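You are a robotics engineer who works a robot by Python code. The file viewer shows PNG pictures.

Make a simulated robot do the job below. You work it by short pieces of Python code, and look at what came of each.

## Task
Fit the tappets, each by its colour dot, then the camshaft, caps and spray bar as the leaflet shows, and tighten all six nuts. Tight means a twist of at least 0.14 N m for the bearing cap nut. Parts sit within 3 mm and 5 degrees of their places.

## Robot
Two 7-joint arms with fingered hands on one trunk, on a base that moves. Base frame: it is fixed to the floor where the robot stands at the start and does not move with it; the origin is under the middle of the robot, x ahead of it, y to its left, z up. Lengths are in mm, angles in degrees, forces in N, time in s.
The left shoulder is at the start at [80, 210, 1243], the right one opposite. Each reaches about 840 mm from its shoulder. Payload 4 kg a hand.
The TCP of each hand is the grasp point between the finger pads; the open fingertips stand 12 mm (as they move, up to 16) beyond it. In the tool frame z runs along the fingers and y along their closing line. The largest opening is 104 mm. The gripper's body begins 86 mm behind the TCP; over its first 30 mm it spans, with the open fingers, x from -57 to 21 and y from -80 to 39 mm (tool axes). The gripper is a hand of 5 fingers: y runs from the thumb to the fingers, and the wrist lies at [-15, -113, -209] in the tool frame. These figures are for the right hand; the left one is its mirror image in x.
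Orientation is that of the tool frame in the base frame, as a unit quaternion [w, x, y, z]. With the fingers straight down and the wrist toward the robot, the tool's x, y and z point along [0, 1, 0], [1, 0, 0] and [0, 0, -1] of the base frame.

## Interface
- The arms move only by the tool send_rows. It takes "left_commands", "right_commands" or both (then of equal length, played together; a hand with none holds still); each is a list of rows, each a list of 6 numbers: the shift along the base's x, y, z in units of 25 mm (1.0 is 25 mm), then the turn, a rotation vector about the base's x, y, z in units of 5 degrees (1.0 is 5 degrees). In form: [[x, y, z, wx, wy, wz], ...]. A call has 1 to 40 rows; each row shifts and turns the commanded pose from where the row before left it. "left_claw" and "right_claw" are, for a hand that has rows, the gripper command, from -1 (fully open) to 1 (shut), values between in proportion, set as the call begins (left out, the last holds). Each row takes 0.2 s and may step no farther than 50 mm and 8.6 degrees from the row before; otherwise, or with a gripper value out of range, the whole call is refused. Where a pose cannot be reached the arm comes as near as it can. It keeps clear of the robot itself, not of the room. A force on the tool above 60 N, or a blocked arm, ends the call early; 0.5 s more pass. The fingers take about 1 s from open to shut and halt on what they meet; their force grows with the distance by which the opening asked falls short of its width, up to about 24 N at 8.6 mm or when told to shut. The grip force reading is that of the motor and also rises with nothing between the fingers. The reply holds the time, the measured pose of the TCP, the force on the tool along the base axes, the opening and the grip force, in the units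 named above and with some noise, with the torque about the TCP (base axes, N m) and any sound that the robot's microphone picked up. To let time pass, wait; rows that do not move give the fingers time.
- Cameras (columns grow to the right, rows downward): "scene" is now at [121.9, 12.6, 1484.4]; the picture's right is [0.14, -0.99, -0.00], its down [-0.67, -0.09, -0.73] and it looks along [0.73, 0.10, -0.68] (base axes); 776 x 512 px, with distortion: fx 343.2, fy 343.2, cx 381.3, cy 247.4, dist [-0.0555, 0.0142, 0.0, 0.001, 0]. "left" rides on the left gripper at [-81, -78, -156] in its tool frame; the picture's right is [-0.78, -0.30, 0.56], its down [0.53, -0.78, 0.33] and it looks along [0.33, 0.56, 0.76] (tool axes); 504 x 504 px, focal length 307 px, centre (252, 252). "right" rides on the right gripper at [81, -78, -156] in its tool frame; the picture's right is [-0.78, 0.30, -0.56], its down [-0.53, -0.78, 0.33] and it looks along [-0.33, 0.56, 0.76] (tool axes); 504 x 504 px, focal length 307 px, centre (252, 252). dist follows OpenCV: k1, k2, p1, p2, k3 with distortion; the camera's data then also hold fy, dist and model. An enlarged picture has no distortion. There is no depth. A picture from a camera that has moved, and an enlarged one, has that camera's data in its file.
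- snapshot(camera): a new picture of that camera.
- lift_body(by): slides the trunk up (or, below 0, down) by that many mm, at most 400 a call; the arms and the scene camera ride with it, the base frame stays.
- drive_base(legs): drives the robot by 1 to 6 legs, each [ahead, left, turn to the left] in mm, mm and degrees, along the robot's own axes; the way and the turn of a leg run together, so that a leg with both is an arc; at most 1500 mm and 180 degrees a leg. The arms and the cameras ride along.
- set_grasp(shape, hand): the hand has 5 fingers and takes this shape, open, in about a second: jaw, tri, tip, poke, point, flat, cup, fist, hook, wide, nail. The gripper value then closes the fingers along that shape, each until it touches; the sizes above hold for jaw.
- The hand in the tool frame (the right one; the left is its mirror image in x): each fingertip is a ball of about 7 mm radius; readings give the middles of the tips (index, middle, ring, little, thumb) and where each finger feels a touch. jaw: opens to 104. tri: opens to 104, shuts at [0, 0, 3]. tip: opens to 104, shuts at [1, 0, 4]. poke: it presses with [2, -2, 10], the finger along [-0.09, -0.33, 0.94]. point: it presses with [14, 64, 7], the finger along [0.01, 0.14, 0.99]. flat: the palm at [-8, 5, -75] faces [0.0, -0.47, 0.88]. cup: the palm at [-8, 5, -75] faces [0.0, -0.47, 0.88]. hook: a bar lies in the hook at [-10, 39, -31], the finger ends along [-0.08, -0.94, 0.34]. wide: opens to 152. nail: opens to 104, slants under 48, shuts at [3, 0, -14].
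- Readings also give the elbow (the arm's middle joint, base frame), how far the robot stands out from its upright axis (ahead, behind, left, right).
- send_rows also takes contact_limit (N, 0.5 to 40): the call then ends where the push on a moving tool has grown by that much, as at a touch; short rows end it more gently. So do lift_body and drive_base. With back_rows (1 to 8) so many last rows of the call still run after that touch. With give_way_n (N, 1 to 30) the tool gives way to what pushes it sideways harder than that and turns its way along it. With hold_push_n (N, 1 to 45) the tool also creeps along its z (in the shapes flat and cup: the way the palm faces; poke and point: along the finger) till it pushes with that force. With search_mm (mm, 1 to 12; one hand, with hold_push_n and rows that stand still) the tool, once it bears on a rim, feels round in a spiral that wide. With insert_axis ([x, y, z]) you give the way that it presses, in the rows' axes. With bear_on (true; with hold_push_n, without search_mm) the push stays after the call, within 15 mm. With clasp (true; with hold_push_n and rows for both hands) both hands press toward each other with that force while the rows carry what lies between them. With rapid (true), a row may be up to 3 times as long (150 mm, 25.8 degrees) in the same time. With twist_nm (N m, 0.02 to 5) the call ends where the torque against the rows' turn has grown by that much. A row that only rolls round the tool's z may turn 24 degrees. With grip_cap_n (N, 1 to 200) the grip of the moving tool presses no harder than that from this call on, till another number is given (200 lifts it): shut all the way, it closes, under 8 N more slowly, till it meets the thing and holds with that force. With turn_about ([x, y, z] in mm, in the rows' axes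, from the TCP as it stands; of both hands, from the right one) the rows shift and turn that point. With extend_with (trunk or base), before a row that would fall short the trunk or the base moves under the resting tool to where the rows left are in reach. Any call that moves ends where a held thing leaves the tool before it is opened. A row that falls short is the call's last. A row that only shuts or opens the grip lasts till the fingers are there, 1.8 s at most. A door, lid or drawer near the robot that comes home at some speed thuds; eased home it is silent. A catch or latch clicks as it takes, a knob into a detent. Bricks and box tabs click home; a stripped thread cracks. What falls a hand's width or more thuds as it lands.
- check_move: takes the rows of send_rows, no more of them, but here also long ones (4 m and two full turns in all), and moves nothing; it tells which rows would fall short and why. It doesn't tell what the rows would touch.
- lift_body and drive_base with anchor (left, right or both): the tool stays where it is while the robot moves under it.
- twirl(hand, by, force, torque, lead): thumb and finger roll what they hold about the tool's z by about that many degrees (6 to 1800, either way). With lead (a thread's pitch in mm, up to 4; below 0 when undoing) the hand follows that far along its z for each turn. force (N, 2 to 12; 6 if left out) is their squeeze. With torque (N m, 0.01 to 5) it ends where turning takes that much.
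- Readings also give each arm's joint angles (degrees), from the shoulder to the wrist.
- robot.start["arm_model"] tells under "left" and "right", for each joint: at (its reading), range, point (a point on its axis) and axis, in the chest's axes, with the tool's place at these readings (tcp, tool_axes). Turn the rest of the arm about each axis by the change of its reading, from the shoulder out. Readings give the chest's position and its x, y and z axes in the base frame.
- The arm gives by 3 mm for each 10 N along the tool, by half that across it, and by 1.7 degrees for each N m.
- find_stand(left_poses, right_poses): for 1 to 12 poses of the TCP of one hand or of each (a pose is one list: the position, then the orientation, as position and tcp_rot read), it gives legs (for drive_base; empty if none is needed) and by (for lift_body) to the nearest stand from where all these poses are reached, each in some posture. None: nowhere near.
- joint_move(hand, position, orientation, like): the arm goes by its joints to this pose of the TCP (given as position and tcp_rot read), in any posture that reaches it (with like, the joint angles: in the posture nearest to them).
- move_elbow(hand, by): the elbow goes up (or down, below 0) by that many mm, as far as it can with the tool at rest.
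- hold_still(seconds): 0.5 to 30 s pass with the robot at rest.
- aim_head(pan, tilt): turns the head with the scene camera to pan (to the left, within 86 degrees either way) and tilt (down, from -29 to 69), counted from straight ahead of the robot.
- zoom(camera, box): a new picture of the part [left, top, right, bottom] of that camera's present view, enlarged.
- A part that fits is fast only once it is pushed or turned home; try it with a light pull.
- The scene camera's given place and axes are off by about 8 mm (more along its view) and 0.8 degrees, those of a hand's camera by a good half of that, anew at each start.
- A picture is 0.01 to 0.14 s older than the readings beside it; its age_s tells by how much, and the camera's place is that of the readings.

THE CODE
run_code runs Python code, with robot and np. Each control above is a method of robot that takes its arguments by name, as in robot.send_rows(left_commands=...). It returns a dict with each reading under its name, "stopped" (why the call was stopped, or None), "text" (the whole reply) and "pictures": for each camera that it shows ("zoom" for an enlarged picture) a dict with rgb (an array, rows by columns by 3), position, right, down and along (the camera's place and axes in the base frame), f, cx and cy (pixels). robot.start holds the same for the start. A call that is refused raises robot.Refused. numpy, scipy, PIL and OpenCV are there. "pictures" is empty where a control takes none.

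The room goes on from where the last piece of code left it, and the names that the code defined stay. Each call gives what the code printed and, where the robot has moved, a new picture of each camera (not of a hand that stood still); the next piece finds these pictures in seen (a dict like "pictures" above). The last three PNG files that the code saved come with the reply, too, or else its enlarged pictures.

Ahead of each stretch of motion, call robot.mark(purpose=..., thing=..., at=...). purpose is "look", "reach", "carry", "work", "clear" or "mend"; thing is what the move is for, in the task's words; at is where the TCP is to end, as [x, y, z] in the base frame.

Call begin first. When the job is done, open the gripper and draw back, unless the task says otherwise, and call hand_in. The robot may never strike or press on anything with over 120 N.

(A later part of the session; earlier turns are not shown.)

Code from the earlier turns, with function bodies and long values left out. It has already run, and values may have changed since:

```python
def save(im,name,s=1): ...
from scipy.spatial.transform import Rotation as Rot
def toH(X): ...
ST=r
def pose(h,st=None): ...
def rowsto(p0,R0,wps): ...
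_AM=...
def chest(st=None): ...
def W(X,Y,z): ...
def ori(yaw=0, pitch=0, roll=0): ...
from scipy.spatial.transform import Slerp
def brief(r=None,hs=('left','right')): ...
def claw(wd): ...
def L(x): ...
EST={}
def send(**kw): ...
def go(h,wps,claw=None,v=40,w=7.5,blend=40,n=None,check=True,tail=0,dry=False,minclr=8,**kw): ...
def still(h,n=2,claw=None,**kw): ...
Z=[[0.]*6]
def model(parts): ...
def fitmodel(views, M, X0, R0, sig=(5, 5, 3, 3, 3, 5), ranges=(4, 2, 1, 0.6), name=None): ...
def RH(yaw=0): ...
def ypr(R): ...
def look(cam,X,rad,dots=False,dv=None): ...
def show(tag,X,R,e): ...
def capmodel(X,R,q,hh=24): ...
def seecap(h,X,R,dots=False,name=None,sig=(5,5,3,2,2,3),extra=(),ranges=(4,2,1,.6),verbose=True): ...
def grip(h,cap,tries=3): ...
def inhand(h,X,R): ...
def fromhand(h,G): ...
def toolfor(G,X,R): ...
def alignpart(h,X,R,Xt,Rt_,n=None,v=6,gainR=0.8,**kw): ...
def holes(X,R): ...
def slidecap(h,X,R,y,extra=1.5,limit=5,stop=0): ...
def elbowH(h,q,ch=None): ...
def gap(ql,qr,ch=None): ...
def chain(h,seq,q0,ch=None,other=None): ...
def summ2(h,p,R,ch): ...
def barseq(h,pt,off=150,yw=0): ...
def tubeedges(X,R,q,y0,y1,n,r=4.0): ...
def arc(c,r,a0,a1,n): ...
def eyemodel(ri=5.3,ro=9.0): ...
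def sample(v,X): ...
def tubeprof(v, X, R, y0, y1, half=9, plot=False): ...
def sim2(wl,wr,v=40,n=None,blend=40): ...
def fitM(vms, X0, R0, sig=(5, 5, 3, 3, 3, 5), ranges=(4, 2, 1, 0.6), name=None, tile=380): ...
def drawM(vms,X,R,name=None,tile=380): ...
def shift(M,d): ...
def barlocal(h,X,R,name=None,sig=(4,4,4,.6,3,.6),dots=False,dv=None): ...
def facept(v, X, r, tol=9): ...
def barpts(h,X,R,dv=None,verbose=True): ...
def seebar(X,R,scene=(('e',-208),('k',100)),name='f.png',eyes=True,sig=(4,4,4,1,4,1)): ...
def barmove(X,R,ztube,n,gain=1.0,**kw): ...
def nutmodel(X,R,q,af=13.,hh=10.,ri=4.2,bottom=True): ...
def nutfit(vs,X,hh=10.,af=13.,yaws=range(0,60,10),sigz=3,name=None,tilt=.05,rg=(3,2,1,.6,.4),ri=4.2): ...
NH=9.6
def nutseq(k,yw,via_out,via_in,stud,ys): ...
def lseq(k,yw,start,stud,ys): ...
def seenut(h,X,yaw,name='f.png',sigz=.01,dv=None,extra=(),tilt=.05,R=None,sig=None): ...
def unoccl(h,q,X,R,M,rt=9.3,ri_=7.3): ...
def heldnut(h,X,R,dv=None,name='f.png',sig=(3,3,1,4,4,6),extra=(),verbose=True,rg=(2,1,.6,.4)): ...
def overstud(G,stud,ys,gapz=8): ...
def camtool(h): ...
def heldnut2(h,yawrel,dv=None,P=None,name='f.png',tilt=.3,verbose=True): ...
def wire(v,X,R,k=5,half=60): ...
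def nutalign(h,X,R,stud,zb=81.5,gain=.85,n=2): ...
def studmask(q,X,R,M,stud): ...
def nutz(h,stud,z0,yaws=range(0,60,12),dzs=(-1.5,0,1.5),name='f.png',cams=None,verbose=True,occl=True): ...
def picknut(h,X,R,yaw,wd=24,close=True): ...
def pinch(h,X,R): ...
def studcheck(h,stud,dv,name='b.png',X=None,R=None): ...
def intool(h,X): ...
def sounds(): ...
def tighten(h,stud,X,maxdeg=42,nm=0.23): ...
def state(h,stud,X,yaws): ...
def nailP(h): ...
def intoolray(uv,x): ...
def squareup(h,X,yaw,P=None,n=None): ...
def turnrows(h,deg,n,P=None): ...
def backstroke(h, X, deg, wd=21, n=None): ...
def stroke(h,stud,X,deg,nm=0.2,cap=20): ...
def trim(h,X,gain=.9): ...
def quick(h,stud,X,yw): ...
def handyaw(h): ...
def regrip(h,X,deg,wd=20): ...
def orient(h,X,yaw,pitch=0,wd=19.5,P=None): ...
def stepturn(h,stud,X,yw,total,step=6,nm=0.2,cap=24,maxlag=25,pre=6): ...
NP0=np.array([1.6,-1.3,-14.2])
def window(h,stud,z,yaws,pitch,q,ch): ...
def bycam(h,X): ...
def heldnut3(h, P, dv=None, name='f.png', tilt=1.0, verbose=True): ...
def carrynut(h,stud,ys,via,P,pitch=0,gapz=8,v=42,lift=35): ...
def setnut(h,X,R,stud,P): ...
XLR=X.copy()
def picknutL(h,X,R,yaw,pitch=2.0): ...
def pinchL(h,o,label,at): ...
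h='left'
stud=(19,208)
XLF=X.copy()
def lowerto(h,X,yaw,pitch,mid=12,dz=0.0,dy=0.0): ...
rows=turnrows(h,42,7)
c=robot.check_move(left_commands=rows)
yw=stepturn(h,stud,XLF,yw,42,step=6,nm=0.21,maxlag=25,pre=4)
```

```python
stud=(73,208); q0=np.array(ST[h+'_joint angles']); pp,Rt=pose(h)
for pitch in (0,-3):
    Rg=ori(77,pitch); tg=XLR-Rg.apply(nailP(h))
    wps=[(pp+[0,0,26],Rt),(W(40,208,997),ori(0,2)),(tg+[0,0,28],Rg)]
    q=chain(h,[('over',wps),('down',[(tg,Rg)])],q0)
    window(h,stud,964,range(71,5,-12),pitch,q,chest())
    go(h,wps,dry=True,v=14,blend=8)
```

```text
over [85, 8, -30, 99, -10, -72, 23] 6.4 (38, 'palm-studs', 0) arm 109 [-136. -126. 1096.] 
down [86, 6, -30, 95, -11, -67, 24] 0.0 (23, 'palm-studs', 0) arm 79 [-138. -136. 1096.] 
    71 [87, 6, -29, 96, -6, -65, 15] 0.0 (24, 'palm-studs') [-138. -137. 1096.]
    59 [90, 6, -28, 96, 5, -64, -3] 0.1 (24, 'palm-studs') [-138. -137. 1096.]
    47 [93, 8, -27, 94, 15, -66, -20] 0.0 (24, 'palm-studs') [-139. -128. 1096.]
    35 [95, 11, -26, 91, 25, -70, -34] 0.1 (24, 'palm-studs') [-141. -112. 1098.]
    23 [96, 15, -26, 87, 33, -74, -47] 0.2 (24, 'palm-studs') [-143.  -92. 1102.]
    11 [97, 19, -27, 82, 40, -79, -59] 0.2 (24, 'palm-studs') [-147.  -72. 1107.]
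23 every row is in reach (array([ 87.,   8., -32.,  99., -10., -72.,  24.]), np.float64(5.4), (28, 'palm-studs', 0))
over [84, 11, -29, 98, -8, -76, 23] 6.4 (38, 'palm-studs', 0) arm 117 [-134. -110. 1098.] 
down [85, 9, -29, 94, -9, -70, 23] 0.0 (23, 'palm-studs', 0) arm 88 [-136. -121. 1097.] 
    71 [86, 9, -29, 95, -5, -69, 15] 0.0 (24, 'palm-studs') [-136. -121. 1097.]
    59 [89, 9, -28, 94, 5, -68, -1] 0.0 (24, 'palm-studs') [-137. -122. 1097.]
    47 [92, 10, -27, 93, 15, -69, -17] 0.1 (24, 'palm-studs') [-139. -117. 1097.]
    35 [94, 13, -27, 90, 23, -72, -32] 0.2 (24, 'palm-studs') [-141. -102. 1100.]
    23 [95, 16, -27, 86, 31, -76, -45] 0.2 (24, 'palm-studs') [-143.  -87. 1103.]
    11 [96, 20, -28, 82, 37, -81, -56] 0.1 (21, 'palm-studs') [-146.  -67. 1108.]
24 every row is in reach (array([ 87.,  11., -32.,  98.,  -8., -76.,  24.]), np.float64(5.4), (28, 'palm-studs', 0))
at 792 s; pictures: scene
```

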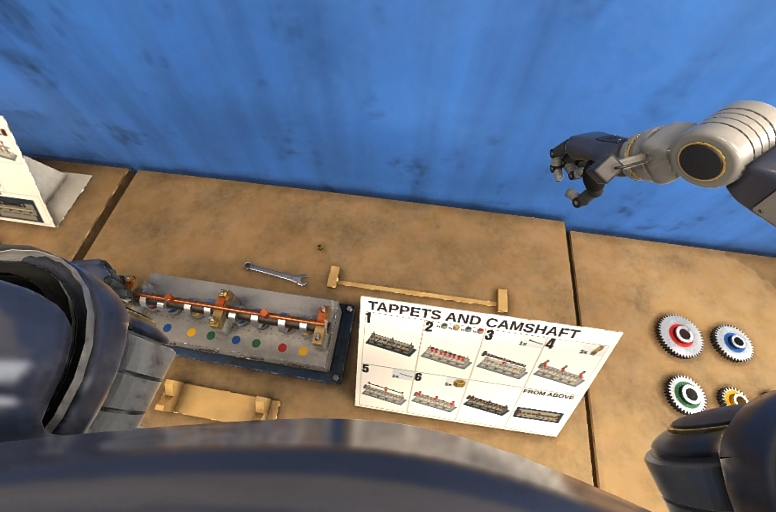

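```python
Rg=ori(77,-3); tg=XLR-Rg.apply(nailP(h))
robot.mark(purpose='clear',thing='left front bearing cap nut',at=L(pose(h)[0]+[0,0,28]))
still(h,n=1,claw=claw(20)); brief(hs=[h]); print(ST[h+'_fingertips']); EST.clear(); pp,Rt=pose(h)
assert ST[h+'_grip_width']>17
robot.mark(purpose='reach',thing='left rear bearing cap nut',at=L(tg))
wps=[(pp+[0,0,28],Rt),(W(40,208,999),ori(0,2)),(tg+[0,0,28],Rg)]
go(h,wps,v=14,blend=8,tail=1); brief(hs=[h])
X,R=nutz(h,(19,208),974.5,dzs=(0,),yaws=(0,),name='a.png',occl=True)
X,R=nutz(h,stud,977.8,dzs=(0,),yaws=(20,)); print(intool(h,XLR))
```

```text
t=794.2 stop=None
left H(23.4,206.1,963.1) ypr(-69.8,5.3,-0.3) F[0.9, -0.4, 0.2] T[0.0, 0.02, 0.02] w=18.8 g=0.2 elb(-113,56,1176) q[84, 47, -21, 38, 43, -116, -136] clr(21, 'palm-studs')
chest H(-210,-360,1396)
{'left_mean force': [0.3, -0.26, 0.62], 'right_mean force': [-0.29, 0.23, 0.08], "left joints allow a turn about the tool's z of": [50.0, -330.0]}
[[-1.9, 17.1, -13.1], [8.8, -3.7, -48.4], [24.5, -6.4, -56.5], [36.0, -8.2, -61.6], [-2.7, -18.1, -15.2]]
t=799.6 stop=None
left H(70.3,207.8,988.6) ypr(76.5,-3.0,0.1) F[0.1, 0.4, 0.1] T[0.0, 0.01, 0.04] w=19.0 g=0.1 elb(-125,-124,1094) q[72, 9, -14, 98, -9, -75, 20] clr(46, 'palm-studs')
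chest H(-210,-361,1396)
{"left joints allow a turn about the tool's z of": [200.0, -170.0]}
nut top [ 18.99 207.99  65.81] gap to seat -4.19 yaw 52.5 tilt [-0.  0.] ['6/54']
nut top [ 73.55 208.03  73.69] gap to seat -0.31 yaw 25.5 tilt [-0. -0.] ['48/84']
[-2.36  2.54 11.69]
at 800 s; pictures: scene, left, a.png, f.png
```

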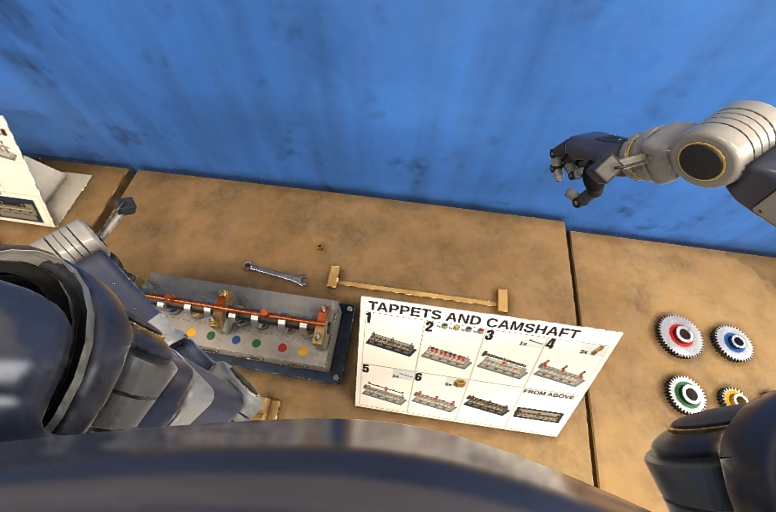

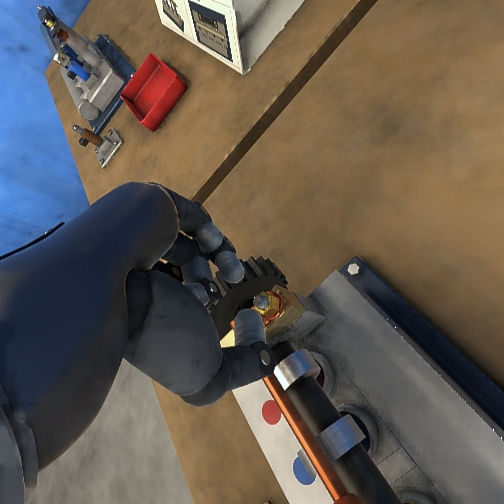

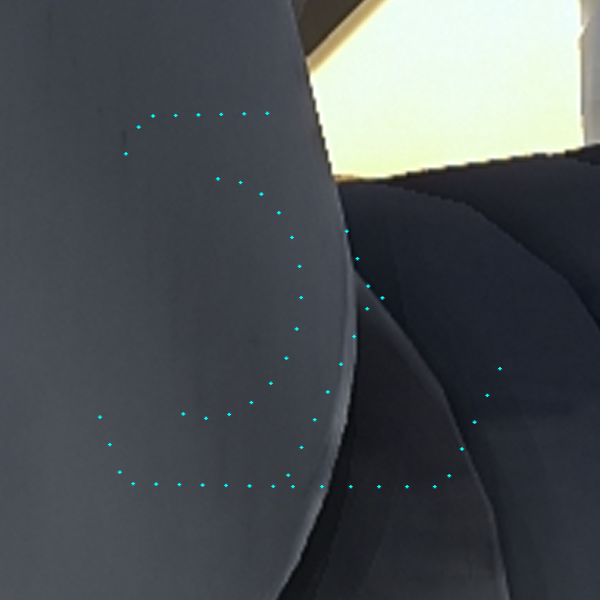

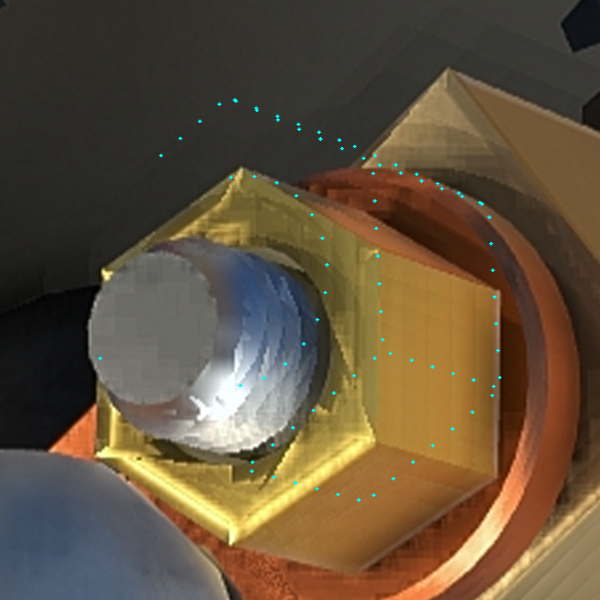

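```python
def quickfree(h,stud,X,yw,first=False):
    # the nut's place in this very view (height known), and its yaw
    v=look(h,X-[0,0,4],17); q=v[1]; Rt=pose(h)[1]; R=RH(yw)
    Xn=X.copy()
    if quickfree.o is not None and not first:
        Xn=q['position']+Rt.apply(quickfree.o-camtool(h)); Xn=q['position']+(Xn-q['position'])*(X[2]-q['position'][2])/(Xn[2]-q['position'][2])
    for rr in (((3,2,1,.6),) if first else ())+((1.5,1,.6),(.6,.4)):
        M=studmask(q,Xn,R,nutmodel(Xn,R,q,13,NH),tuple(toH(Xn)[:2])); vms=[(*v,unoccl(h,q,Xn,R,M))]
        Xn,R,e=fitM(vms,Xn,R,sig=(3,3,.05,.1,.1,10),ranges=rr)
    quick.vms=(vms,Xn,R); quickfree.o=Rt.inv().apply(Xn-q['position'])+camtool(h); quickfree.X=Xn
    return ypr(R)[0],quickfree.o,e
quickfree.o=None
print(quickfree(h,stud,XLR,80,True),toH(quickfree.X)); drawM(*quick.vms,'f.png',tile=600)
```

```text
(np.float64(96.861741158742), array([-3.44,  0.87, 11.77]), ['47/71']) [ 73.88 206.11  72.67]
at 800 s; pictures: f.png
```

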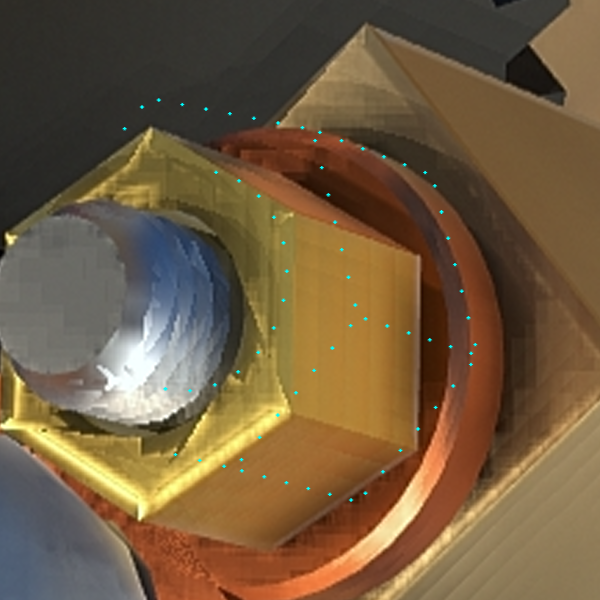

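```python
def findnut(h,X,yw,span=(-3,0,3),name='f.png'):
    v=look(h,X-[0,0,4],17); q=v[1]; best=None
    for dx in span:
        for dy in span:
            Xn=X+[dx,dy,0]; R=RH(yw)
            for rr in ((2,1.3,.8),(.6,.4)):
                M=studmask(q,Xn,R,nutmodel(Xn,R,q,13,NH),tuple(toH(Xn)[:2])); vms=[(*v,unoccl(h,q,Xn,R,M))]
                Xn,R,e=fitM(vms,Xn,R,sig=(3,3,.05,.1,.1,3),ranges=rr)
            a,b=map(int,e[0].split('/')); sc=a-2*(b-a)
            if best is None or sc>best[0]: best=(sc,Xn,R,vms,e)
    sc,Xn,R,vms,e=best; quickfree.o=pose(h)[1].inv().apply(Xn-q['position'])+camtool(h); quickfree.X=Xn
    if name: drawM(vms,Xn,R,name,tile=600)
    print('nut',toH(Xn).round(2),'yaw',ypr(R)[0],e,'in tool',quickfree.o.round(2)); return quickfree.o
o=findnut(h,XLR,80.3,span=(-4,-1.5,1,3.5)); print(quickfree(h,stud,XLR,80.3))
```

```text
nut [ 71.5  206.1   72.67] yaw 80.5040473322475 ['75/77'] in tool [-1.13  0.3  11.81]
(np.float64(80.52439840354424), array([-1.13,  0.3 , 11.81]), ['75/77'])
at 800 s; pictures: f.png
```

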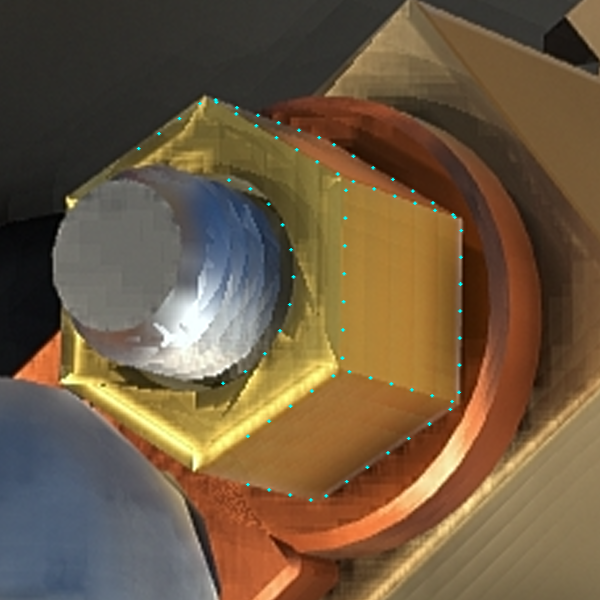

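```python
quick0=quick; intool0=intool
def usefree(on):
    global quick,intool
    if on:
        def quick(h,stud,X,yw): return quickfree(h,stud,X,yw)
        def intool(h,X): 
            yw,o,e=quickfree(h,None,X,usefree.yw); print('   flats %.1f'%yw,e); usefree.yw=yw; return o
    else: quick=quick0; intool=intool0
usefree(True); usefree.yw=80.5
def down(h,X,P,frac=1.0,n=4,limit=3):
    o=quickfree.o; pp,Rt=pose(h); d=Rt.apply(o-P); d[2]*=frac; d[:2]*=.9
    rows=[[d[0]/25,d[1]/25,d[2]/25/n,0,0,0]]+[[0,0,d[2]/25/n,0,0,0]]*(n-1)
    send(**{h+'_commands':[L(r) for r in rows]+Z},contact_limit=limit); brief(hs=[h])
    quickfree.o=o-Rt.inv().apply(pose(h)[0]-pp); o=intool(h,X); print('nut in tool',o.round(2),ST[h+'_fingertips'][0],ST[h+'_fingertips'][4]); return o
PN=np.array([-1.5,-1.3,-13.4])
o=down(h,XLR,PN,0.65,3)
o=down(h,XLR,PN,1.0,3); drawM(*quick.vms,'f.png',tile=600)
p,q=look(h,XLR,45); save(p['rgb'],'a.png',1.5)
```

```text
t=800.6 stop=None
left H(70.8,207.3,971.6) ypr(76.3,-3.0,0.1) F[-0.2, -0.2, 0.3] T[-0.04, 0.0, -0.03] w=19.0 g=0.1 elb(-129,-128,1098) q[72, 8, -14, 96, -9, -72, 20] clr(30, 'palm-studs')
chest H(-210,-360,1396)
{"left joints allow a turn about the tool's z of": [200.0, -160.0]}
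   flats 80.3 ['60/61']
nut in tool [-1.35 -1.22 -5.75] [-1.9, 17.1, -13.1] [-2.7, -18.1, -15.2]
t=801.7 stop=None
left H(67.9,208.1,963.5) ypr(76.3,-3.0,0.2) F[-0.2, 0.1, -0.1] T[-0.02, 0.02, 0.03] w=19.0 g=0.2 elb(-127,-129,1094) q[72, 7, -14, 95, -9, -70, 20] clr(22, 'palm-studs')
chest H(-210,-360,1396)
{"left joints allow a turn about the tool's z of": [200.0, -160.0]}
   flats 75.0 ['63/84']
nut in tool [ -3.21  -1.1  -12.54] [-1.9, 17.1, -13.1] [-2.7, -18.1, -15.2]
at 802 s; pictures: scene, left, f.png, a.png
```

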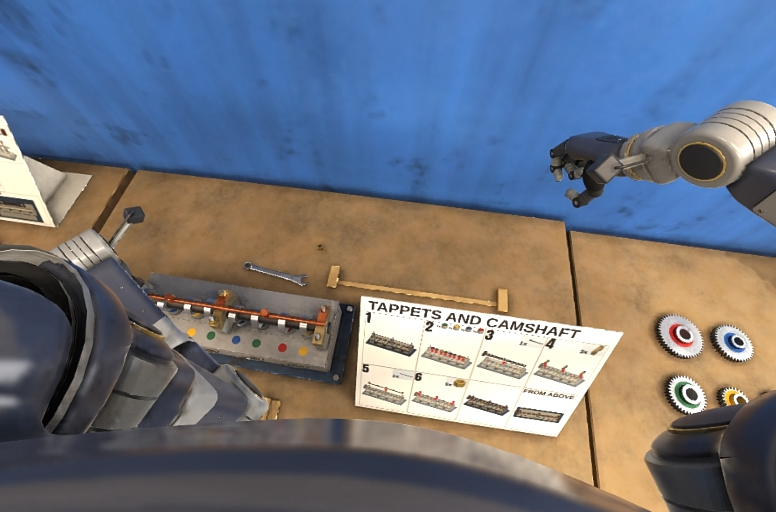

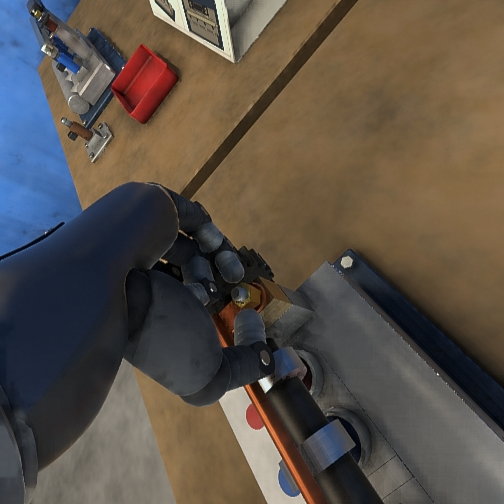

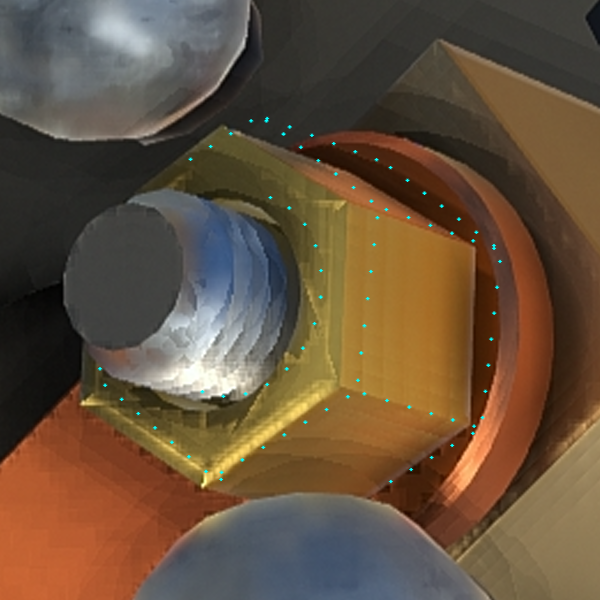

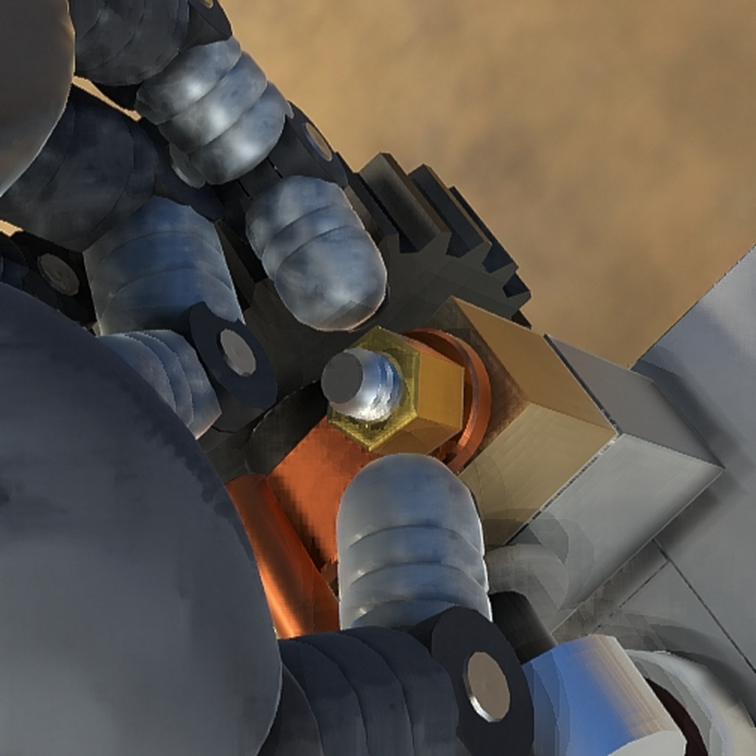

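```python
def quickfree(h,stud,X,yw,first=False,span=1.3):
    v=look(h,X-[0,0,4],17); q=v[1]; Rt=pose(h)[1]; best=None
    X0=q['position']+Rt.apply(quickfree_o[0]-camtool(h)); X0=q['position']+(X0-q['position'])*(X[2]-q['position'][2])/(X0[2]-q['position'][2])
    for dx,dy,da in ((0,0,0),(span,0,0),(-span,0,0),(0,span,0),(0,-span,0),(0,0,4),(0,0,-4)):
        Xn=X0+[dx,dy,0]; R=RH(yw+da)
        for rr in ((1.2,.8,.5),(.6,.4)):
            M=studmask(q,Xn,R,nutmodel(Xn,R,q,13,NH),tuple(toH(Xn)[:2])); vms=[(*v,unoccl(h,q,Xn,R,M))]
            Xn,R,e=fitM(vms,Xn,R,sig=(2,2,.05,.1,.1,6),ranges=rr)
        a,b=map(int,e[0].split('/')); sc=a-2*(b-a)
        if best is None or sc>best[0]: best=(sc,Xn,R,vms,e)
    sc,Xn,R,vms,e=best
    quick.vms=(vms,Xn,R); quickfree_o[0]=Rt.inv().apply(Xn-q['position'])+camtool(h); quickfree.o=quickfree_o[0]; quickfree.X=Xn
    return ypr(R)[0],quickfree_o[0],e
quickfree_o=[np.array([-1.5,-1.3,-13.])]; usefree.yw=80.4
print(intool(h,XLR)); drawM(*quick.vms,'f.png',tile=600)
```

```text
flats 80.0 ['79/82']
[ -2.07  -0.92 -12.54]
at 802 s; pictures: f.png
```

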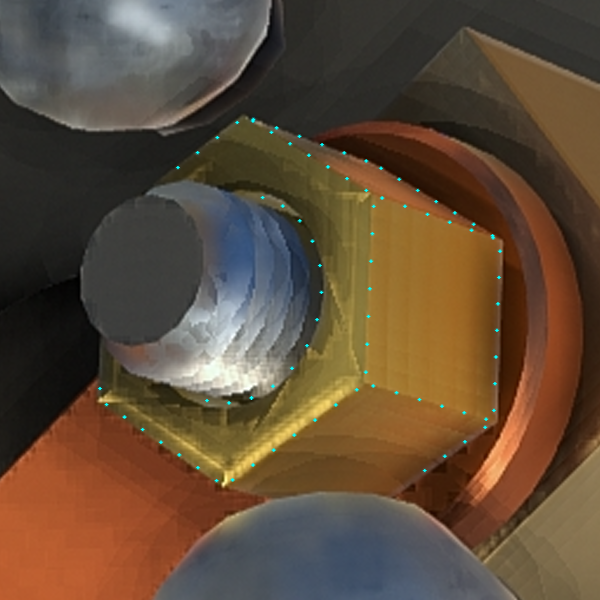

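```python
robot.mark(purpose='work',thing='left rear bearing cap nut',at=L(pose(h)[0]))
yw=stepturn(h,stud,XLR,80.0,42,step=6,nm=0.21,maxlag=25,pre=4)
brief(hs=[h])
```

```text
grip 23.6 6.8 [[-1.5, 4.9, -7.6], None, None, None, [-2.4, -8.1, -12.1]]
hand 76.4 nut 81.0 lag 4.6 T -0.02 g 24 w 6.8 Txy [-0.05 -0.02] F [ 0.6  1.3 -0.8] nut [ -2.9  -2.2 -13. ] tips [ -3.    9.9 -12.5] [ -2.7 -12.4 -15.2] touch [-1.5, 4.9, -7.6] [-2.4, -8.1, -12.1] ['33/34'] []
hand 70.6 nut 78.2 lag 7.6 T 0.08 g 24 w 6.8 Txy [-0.03  0.01] F [ 4.4  0.7 -0.9] nut [ -3.1  -1.8 -12.8] tips [ -3.    9.9 -12.5] [ -2.7 -12.4 -15.2] touch [-3.2, 6.4, -8.1] [-1.7, -7.6, -10.3] ['39/40'] []
hand 64.4 nut 71.9 lag 7.5 T 0.07 g 24 w 6.8 Txy [-0.08 -0.  ] F [ 3.9  0.8 -0.4] nut [ -2.   -1.7 -12.1] tips [ -3.    9.9 -12.5] [ -2.7 -12.4 -15.2] touch [-2.8, 6.4, -8.1] [-2.8, -7.9, -11.5] ['44/45'] []
hand 58.9 nut 67.1 lag 8.2 T 0.11 g 24 w 6.8 Txy [-0.03  0.01] F [ 3.   2.4 -2. ] nut [ -2.2  -0.9 -12.4] tips [ -3.    9.9 -12.5] [ -2.7 -12.4 -15.2] touch [-3.6, 5.9, -8.0] [-2.6, -7.9, -10.7] ['38/41'] []
hand 52.8 nut 61.3 lag 8.4 T 0.15 g 24 w 6.7 Txy [-0.05  0.02] F [ 3.9  0.7 -0.3] nut [ -2.5  -1.7 -12.1] tips [ -3.    9.9 -12.5] [ -2.7 -12.4 -15.2] touch [-4.6, 5.5, -8.4] [-2.1, -8.0, -9.8] ['36/39'] []
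hand 46.4 nut 54.6 lag 8.2 T 0.16 g 24 w 6.7 Txy [-0.04  0.02] F [ 2.7 -1.  -2.8] nut [ -2.2  -1.3 -12.8] tips [ -3.    9.9 -12.5] [ -2.7 -12.4 -15.2] touch [-5.2, 6.5, -7.2] [-2.1, -8.2, -11.2] ['44/47'] []
hand 40.6 nut 49.6 lag 9.0 T 0.12 g 24 w 6.7 Txy [-0.    0.03] F [ 4.  -0.4 -2.1] nut [ -3.4  -2.3 -14.4] tips [ -3.    9.9 -12.5] [ -2.7 -12.4 -15.2] touch [-5.8, 5.4, -8.4] [-1.4, -7.8, -10.8] ['44/49'] []
hand 34.8 nut 51.2 lag 16.4 T 0.16 g 24 w 6.7 Txy [-0.07  0.02] F [ 6.1 -0.6 -2.3] nut [ -2.3  -1.  -11.9] tips [ -3.    9.9 -12.5] [ -2.7 -12.4 -15.2] touch [-6.3, 6.0, -8.6] [-2.0, -7.6, -10.9] ['29/29'] []
t=806.9 stop=None
left H(72.2,211.1,963.6) ypr(34.8,-2.6,0.4) F[-3.6, 4.9, 2.4] T[0.02, -0.07, 0.15] w=6.7 g=24.4 elb(-128,-108,1099) q[84, 12, -14, 90, 22, -73, -35] clr(23, 'palm-studs')
chest H(-210,-359,1396)
{'left_touch': [[-6.3, 6.0, -8.6], None, None, None, [-2.0, -7.6, -10.9]], "left joints allow a turn about the tool's z of": [160.0, -200.0]}
at 807 s; pictures: scene, left, f.png
```

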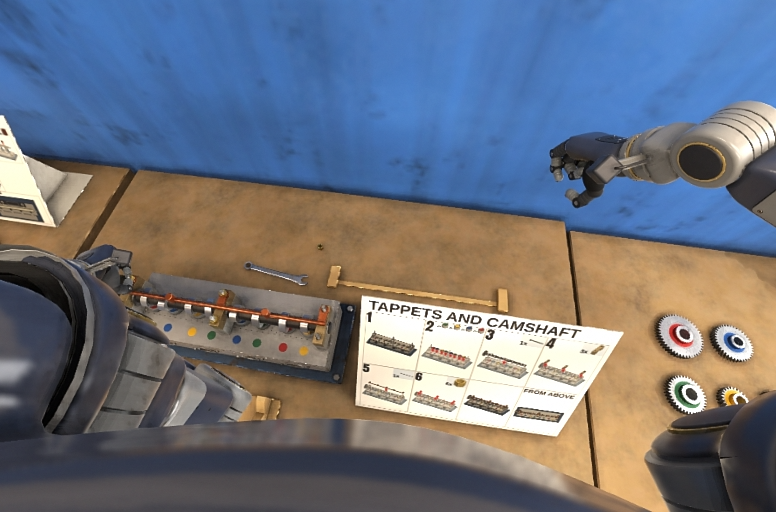

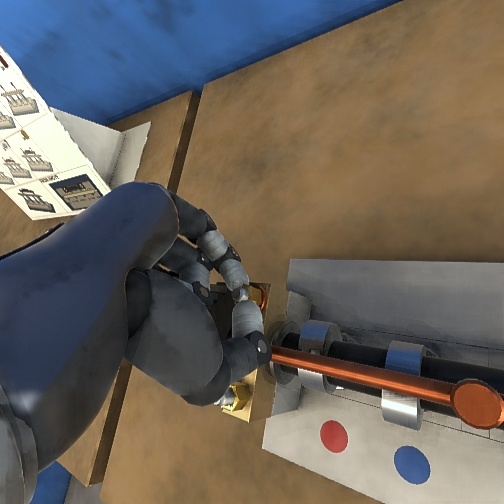

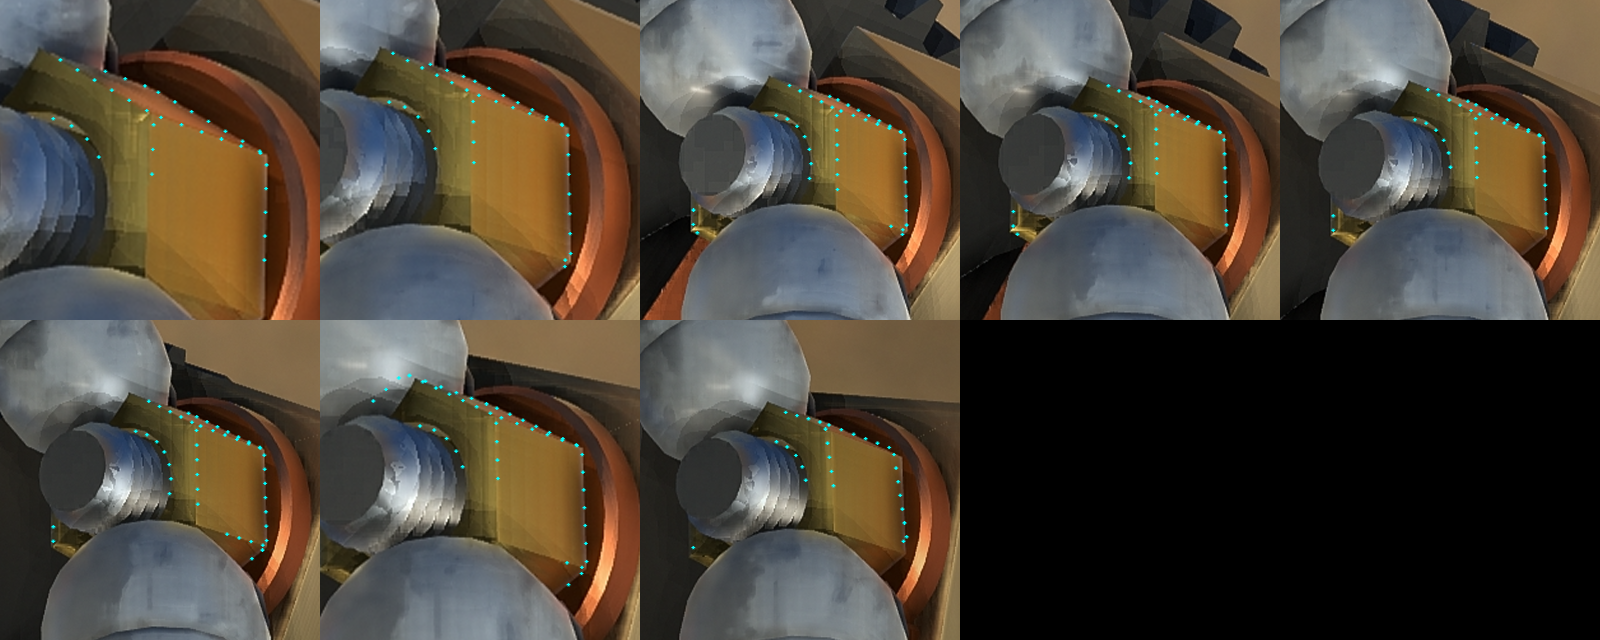

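```python
quickfree_o[0]=np.array([-2.3,-1.5,-12.4])
yw=stepturn(h,stud,XLR,43.5,12,step=6,nm=0.21,maxlag=25,pre=4)
brief(hs=[h])
p,q=look(h,W(30,205,980),45); save(p['rgb'],'a.png',1.5)
```

```text
hand 34.8 nut 45.3 lag 10.5 T 0.15 g 24 w 6.7 Txy [-0.07  0.02] F [ 6.1 -0.6 -2.3] nut [ -2.5  -0.9 -11.9] tips [ -3.    9.9 -12.5] [ -2.7 -12.4 -15.2] touch [-6.3, 6.0, -8.6] [-2.0, -7.6, -10.9] ['30/30'] []
hand 28.7 nut 41.2 lag 12.5 T 0.23 g 24 w 6.7 Txy [-0.06  0.05] F [ 8.6 -0.  -1.5] nut [ -2.2  -1.6 -12.6] tips [ -3.    9.9 -12.5] [ -3.4 -13.2 -14.9] touch [-5.9, 6.5, -7.5] [-3.1, -8.1, -10.6] ['35/35'] []
hand 22.8 nut 41.2 lag 18.5 T 0.17 g 24 w 6.7 Txy [-0.09  0.04] F [ 6.9  1.  -2.8] nut [ -2.3  -1.9 -12.8] tips [ -2.8  11.1 -13.2] [ -3.4 -13.2 -14.9] touch [-6.3, 6.1, -6.9] [-3.2, -7.7, -10.5] ['34/34'] []
t=807.9 stop=None
left H(72.2,210.8,964.0) ypr(22.8,-2.8,-0.0) F[-1.3, 6.9, 2.7] T[0.01, -0.08, 0.16] w=6.7 g=24.5 elb(-129,-90,1099) q[86, 15, -14, 86, 29, -78, -48] clr(23, 'palm-studs')
chest H(-210,-359,1396)
{'left_touch': [[-6.3, 6.1, -6.9], None, None, None, [-3.2, -7.7, -10.5]], "left joints allow a turn about the tool's z of": [140.0, -210.0]}
at 808 s; pictures: scene, left, f.png, a.png
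```

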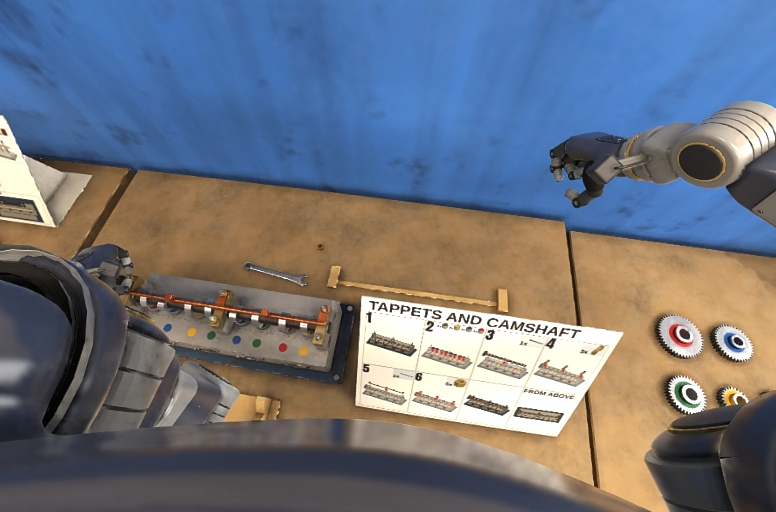

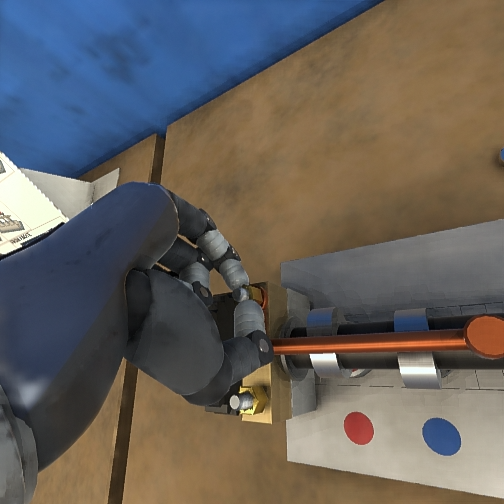

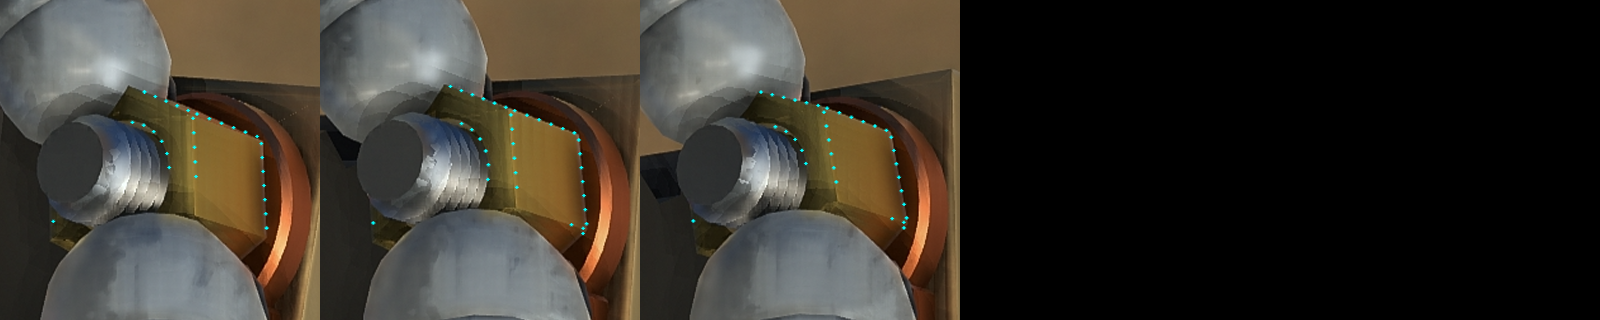

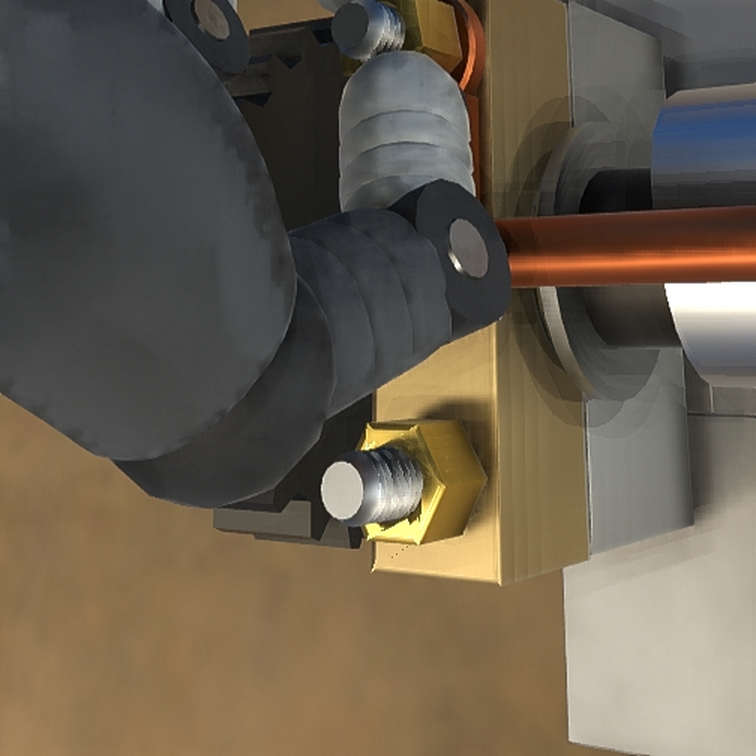

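```python
def nailP(h): return NP0 if h=='right' else np.array([-0.8,-1.4,-13.0])
usefree.yw=41.2
still(h,n=1,claw=claw(18.5)); brief(hs=[h]); o=intool(h,XLR); print(o,ST[h+'_fingertips'][0],ST[h+'_fingertips'][4])
pp,Rt=pose(h); Xs=pp+Rt.apply(o); Rg=ori(usefree.yw-1,-3); P=nailP(h); sl=Slerp([0,1],Rot.concatenate([Rt,Rg]))
pts=[(Xs-sl(t).apply(o+(P-o)*t),sl(t)) for t in (1/3,2/3,1)]; EST.clear()
send(**{h+'_commands':rowsto(pp,Rt,pts)+Z}); brief(hs=[h]); quickfree_o[0]=P.copy(); o=intool(h,XLR); print(o); drawM(*quick.vms,'f.png',tile=600)
```

```text
t=810.4 stop=None
left H(70.7,211.5,964.8) ypr(23.3,-2.7,0.1) F[0.7, -0.1, -0.1] T[0.02, 0.0, 0.01] w=18.6 g=0.0 elb(-128,-88,1104) q[86, 15, -14, 86, 29, -77, -48] clr(24, 'palm-studs')
chest H(-210,-360,1397)
{'left_mean force': [0.28, 0.01, 0.35], 'right_mean force': [0.09, 0.23, -0.06], "left joints allow a turn about the tool's z of": [140.0, -210.0]}
   flats 41.8 ['64/66']
[ -2.62  -1.3  -12.14] [-2.4, 16.7, -12.6] [-3.1, -18.0, -14.6]
t=812.1 stop=None
left H(73.3,206.9,960.4) ypr(39.7,-3.4,0.2) F[0.0, 0.1, -0.1] T[-0.02, 0.01, 0.03] w=17.9 g=0.1 elb(-127,-115,1098) q[82, 11, -14, 91, 18, -71, -29] clr(20, 'palm-studs')
chest H(-210,-360,1397)
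{"left joints allow a turn about the tool's z of": [160.0, -190.0]}
   flats 38.5 ['36/52']
[ -0.94  -3.51 -15.52]
at 812 s; pictures: scene, left, f.png
```

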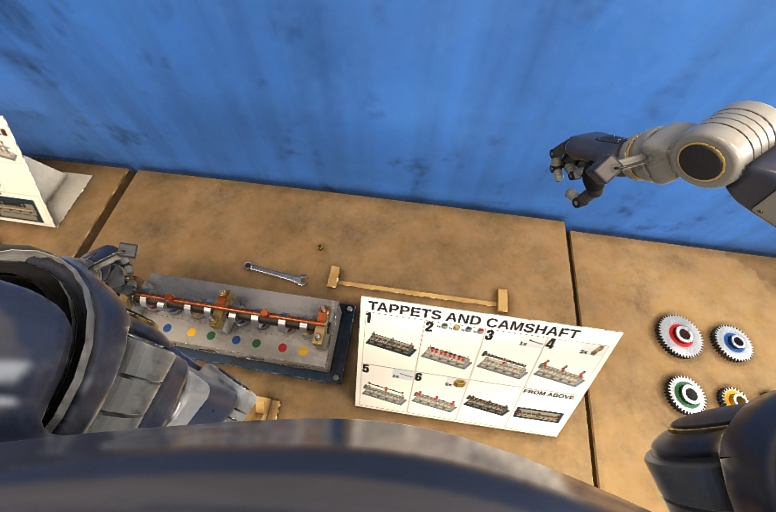

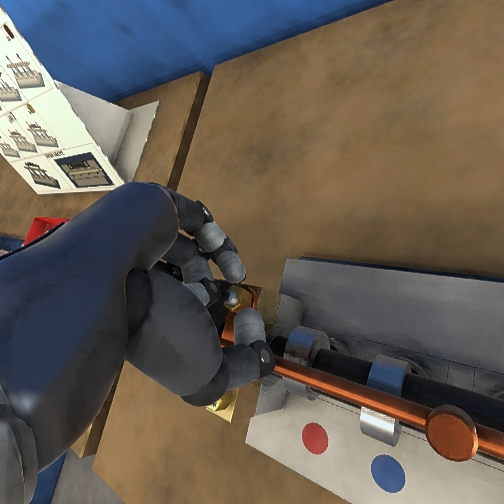

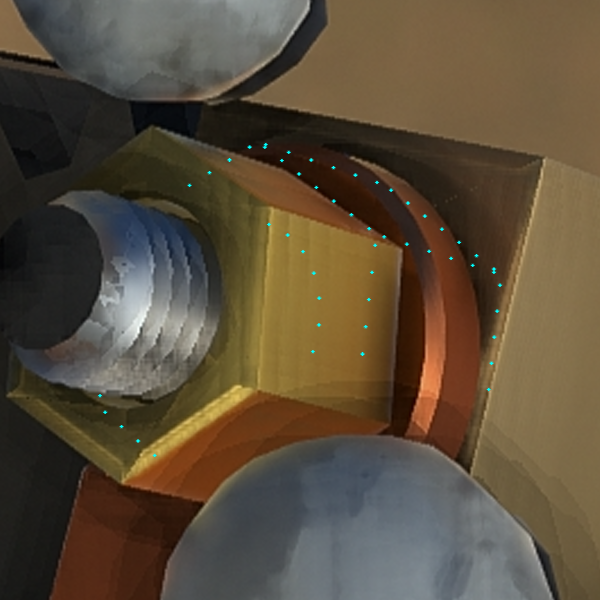

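```python
o=findnut(h,XLR,41.5,span=(-4.5,-2,0.5,3)); quickfree_o[0]=o; usefree.yw=41.5
d=pose(h)[1].apply(o-nailP(h))*0.95; print(d); EST.clear()
send(**{h+'_commands':[[*L(d/25),0,0,0]]+Z}); brief(hs=[h]); o=findnut(h,XLR,41.5,span=(-3,-1,1,3)); quickfree_o[0]=o
```

```text
nut [ 72.05 207.81  72.67] yaw 41.81780983347881 ['59/61'] in tool [  3.04  -0.38 -15.7 ]
[-1.27  3.59  2.51]
t=812.6 stop=None
left H(72.0,210.0,961.6) ypr(39.7,-3.4,0.2) F[-0.4, 0.1, -0.5] T[-0.03, -0.01, -0.03] w=17.9 g=0.1 elb(-127,-112,1100) q[82, 11, -14, 91, 18, -72, -29] clr(23, 'palm-studs')
chest H(-210,-360,1397)
{"left joints allow a turn about the tool's z of": [160.0, -190.0]}
nut [ 71.61 207.42  72.67] yaw 42.167762016084396 ['55/56'] in tool [ -0.47  -1.29 -13.25]
at 813 s; pictures: scene, f.png
```

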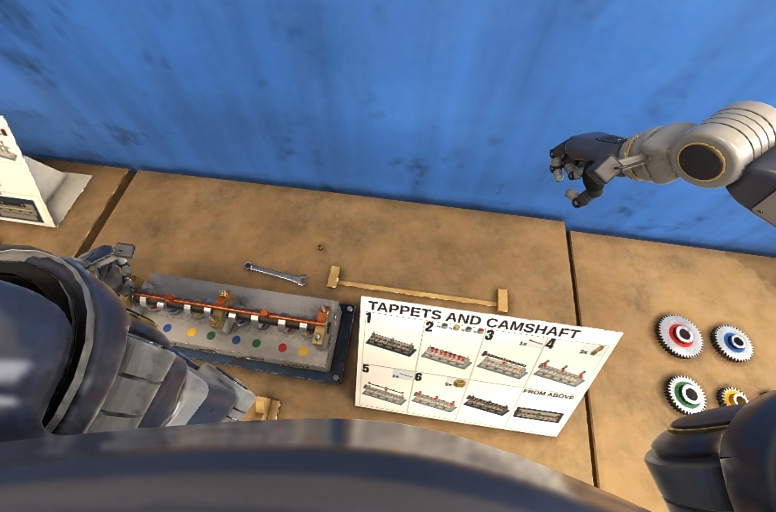

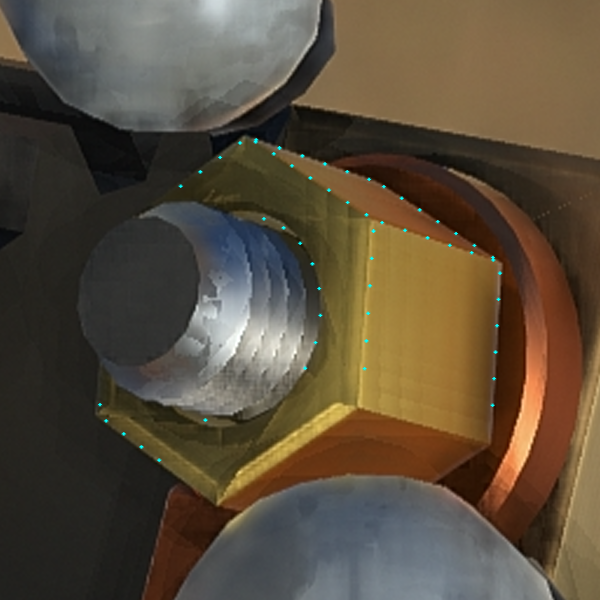

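```python
yw=stepturn(h,stud,XLR,42,24,step=6,nm=0.215,maxlag=20,pre=5)
brief(hs=[h])
```

```text
grip 23.7 6.4 [[-1.9, 5.3, -7.2], None, None, None, [-0.7, -7.5, -8.6]]
hand 39.7 nut 42.0 lag 2.3 T 0.01 g 24 w 6.4 Txy [-0.05 -0.01] F [ 0.6  2.9 -0.6] nut [ -0.9  -1.7 -12.4] tips [ -4.3   9.4 -12.1] [ -3.4 -13.6 -15.5] touch [-1.9, 5.3, -7.2] [-0.7, -7.5, -8.6] ['42/42'] []
hand 34.0 nut 41.1 lag 7.1 T 0.17 g 24 w 5.7 Txy [-0.05  0.  ] F [ 2.2  1.5 -2.7] nut [ -1.4  -2.1 -13. ] tips [ -4.1   9.1 -11.5] [ -3.7 -12.8 -14.9] touch [-6.0, 6.3, -6.0] [-1.1, -8.0, -8.6] ['33/33'] []
hand 28.1 nut 41.9 lag 13.7 T 0.17 g 24 w 5.4 Txy [-0.04  0.03] F [ 4.7  1.2 -0.5] nut [ -1.8  -1.9 -11.9] tips [ -3.6   9.6 -11.9] [ -3.7 -12.8 -14.9] touch [-5.8, 5.6, -5.3] [-1.3, -8.4, -8.4] ['23/23'] []
hand 22.4 nut 41.4 lag 19.0 T 0.19 g 24 w 5.1 Txy [-0.04 -0.01] F [ 5.   0.7 -1.6] nut [ -1.7  -1.7 -12.4] tips [ -3.6   9.6 -11.9] [ -5.  -14.3 -15.2] touch [-5.2, 6.5, -5.7] [-1.8, -9.4, -6.4] ['29/29'] []
hand 16.3 nut 41.6 lag 25.3 T 0.15 g 24 w 5.1 Txy [-0.06  0.04] F [ 6.   1.3 -0.8] nut [ -1.1  -2.5 -12.2] tips [ -3.6   9.6 -11.9] [ -4.7 -13.9 -14.2] touch [-3.8, 5.3, -4.2] [-2.2, -8.7, -7.8] ['26/27'] []
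t=816.2 stop=None
left H(74.3,210.2,964.6) ypr(16.3,-3.4,0.2) F[-0.1, 6.1, 0.7] T[0.02, -0.05, 0.14] w=5.1 g=23.9 elb(-125,-78,1104) q[85, 18, -13, 84, 31, -81, -54] clr(24, 'palm-studs')
chest H(-210,-358,1397)
{'left_touch': [[-3.8, 5.3, -4.2], None, None, None, [-2.2, -8.7, -7.8]], "left joints allow a turn about the tool's z of": [140.0, -220.0]}
at 816 s; pictures: scene, left, f.png
```

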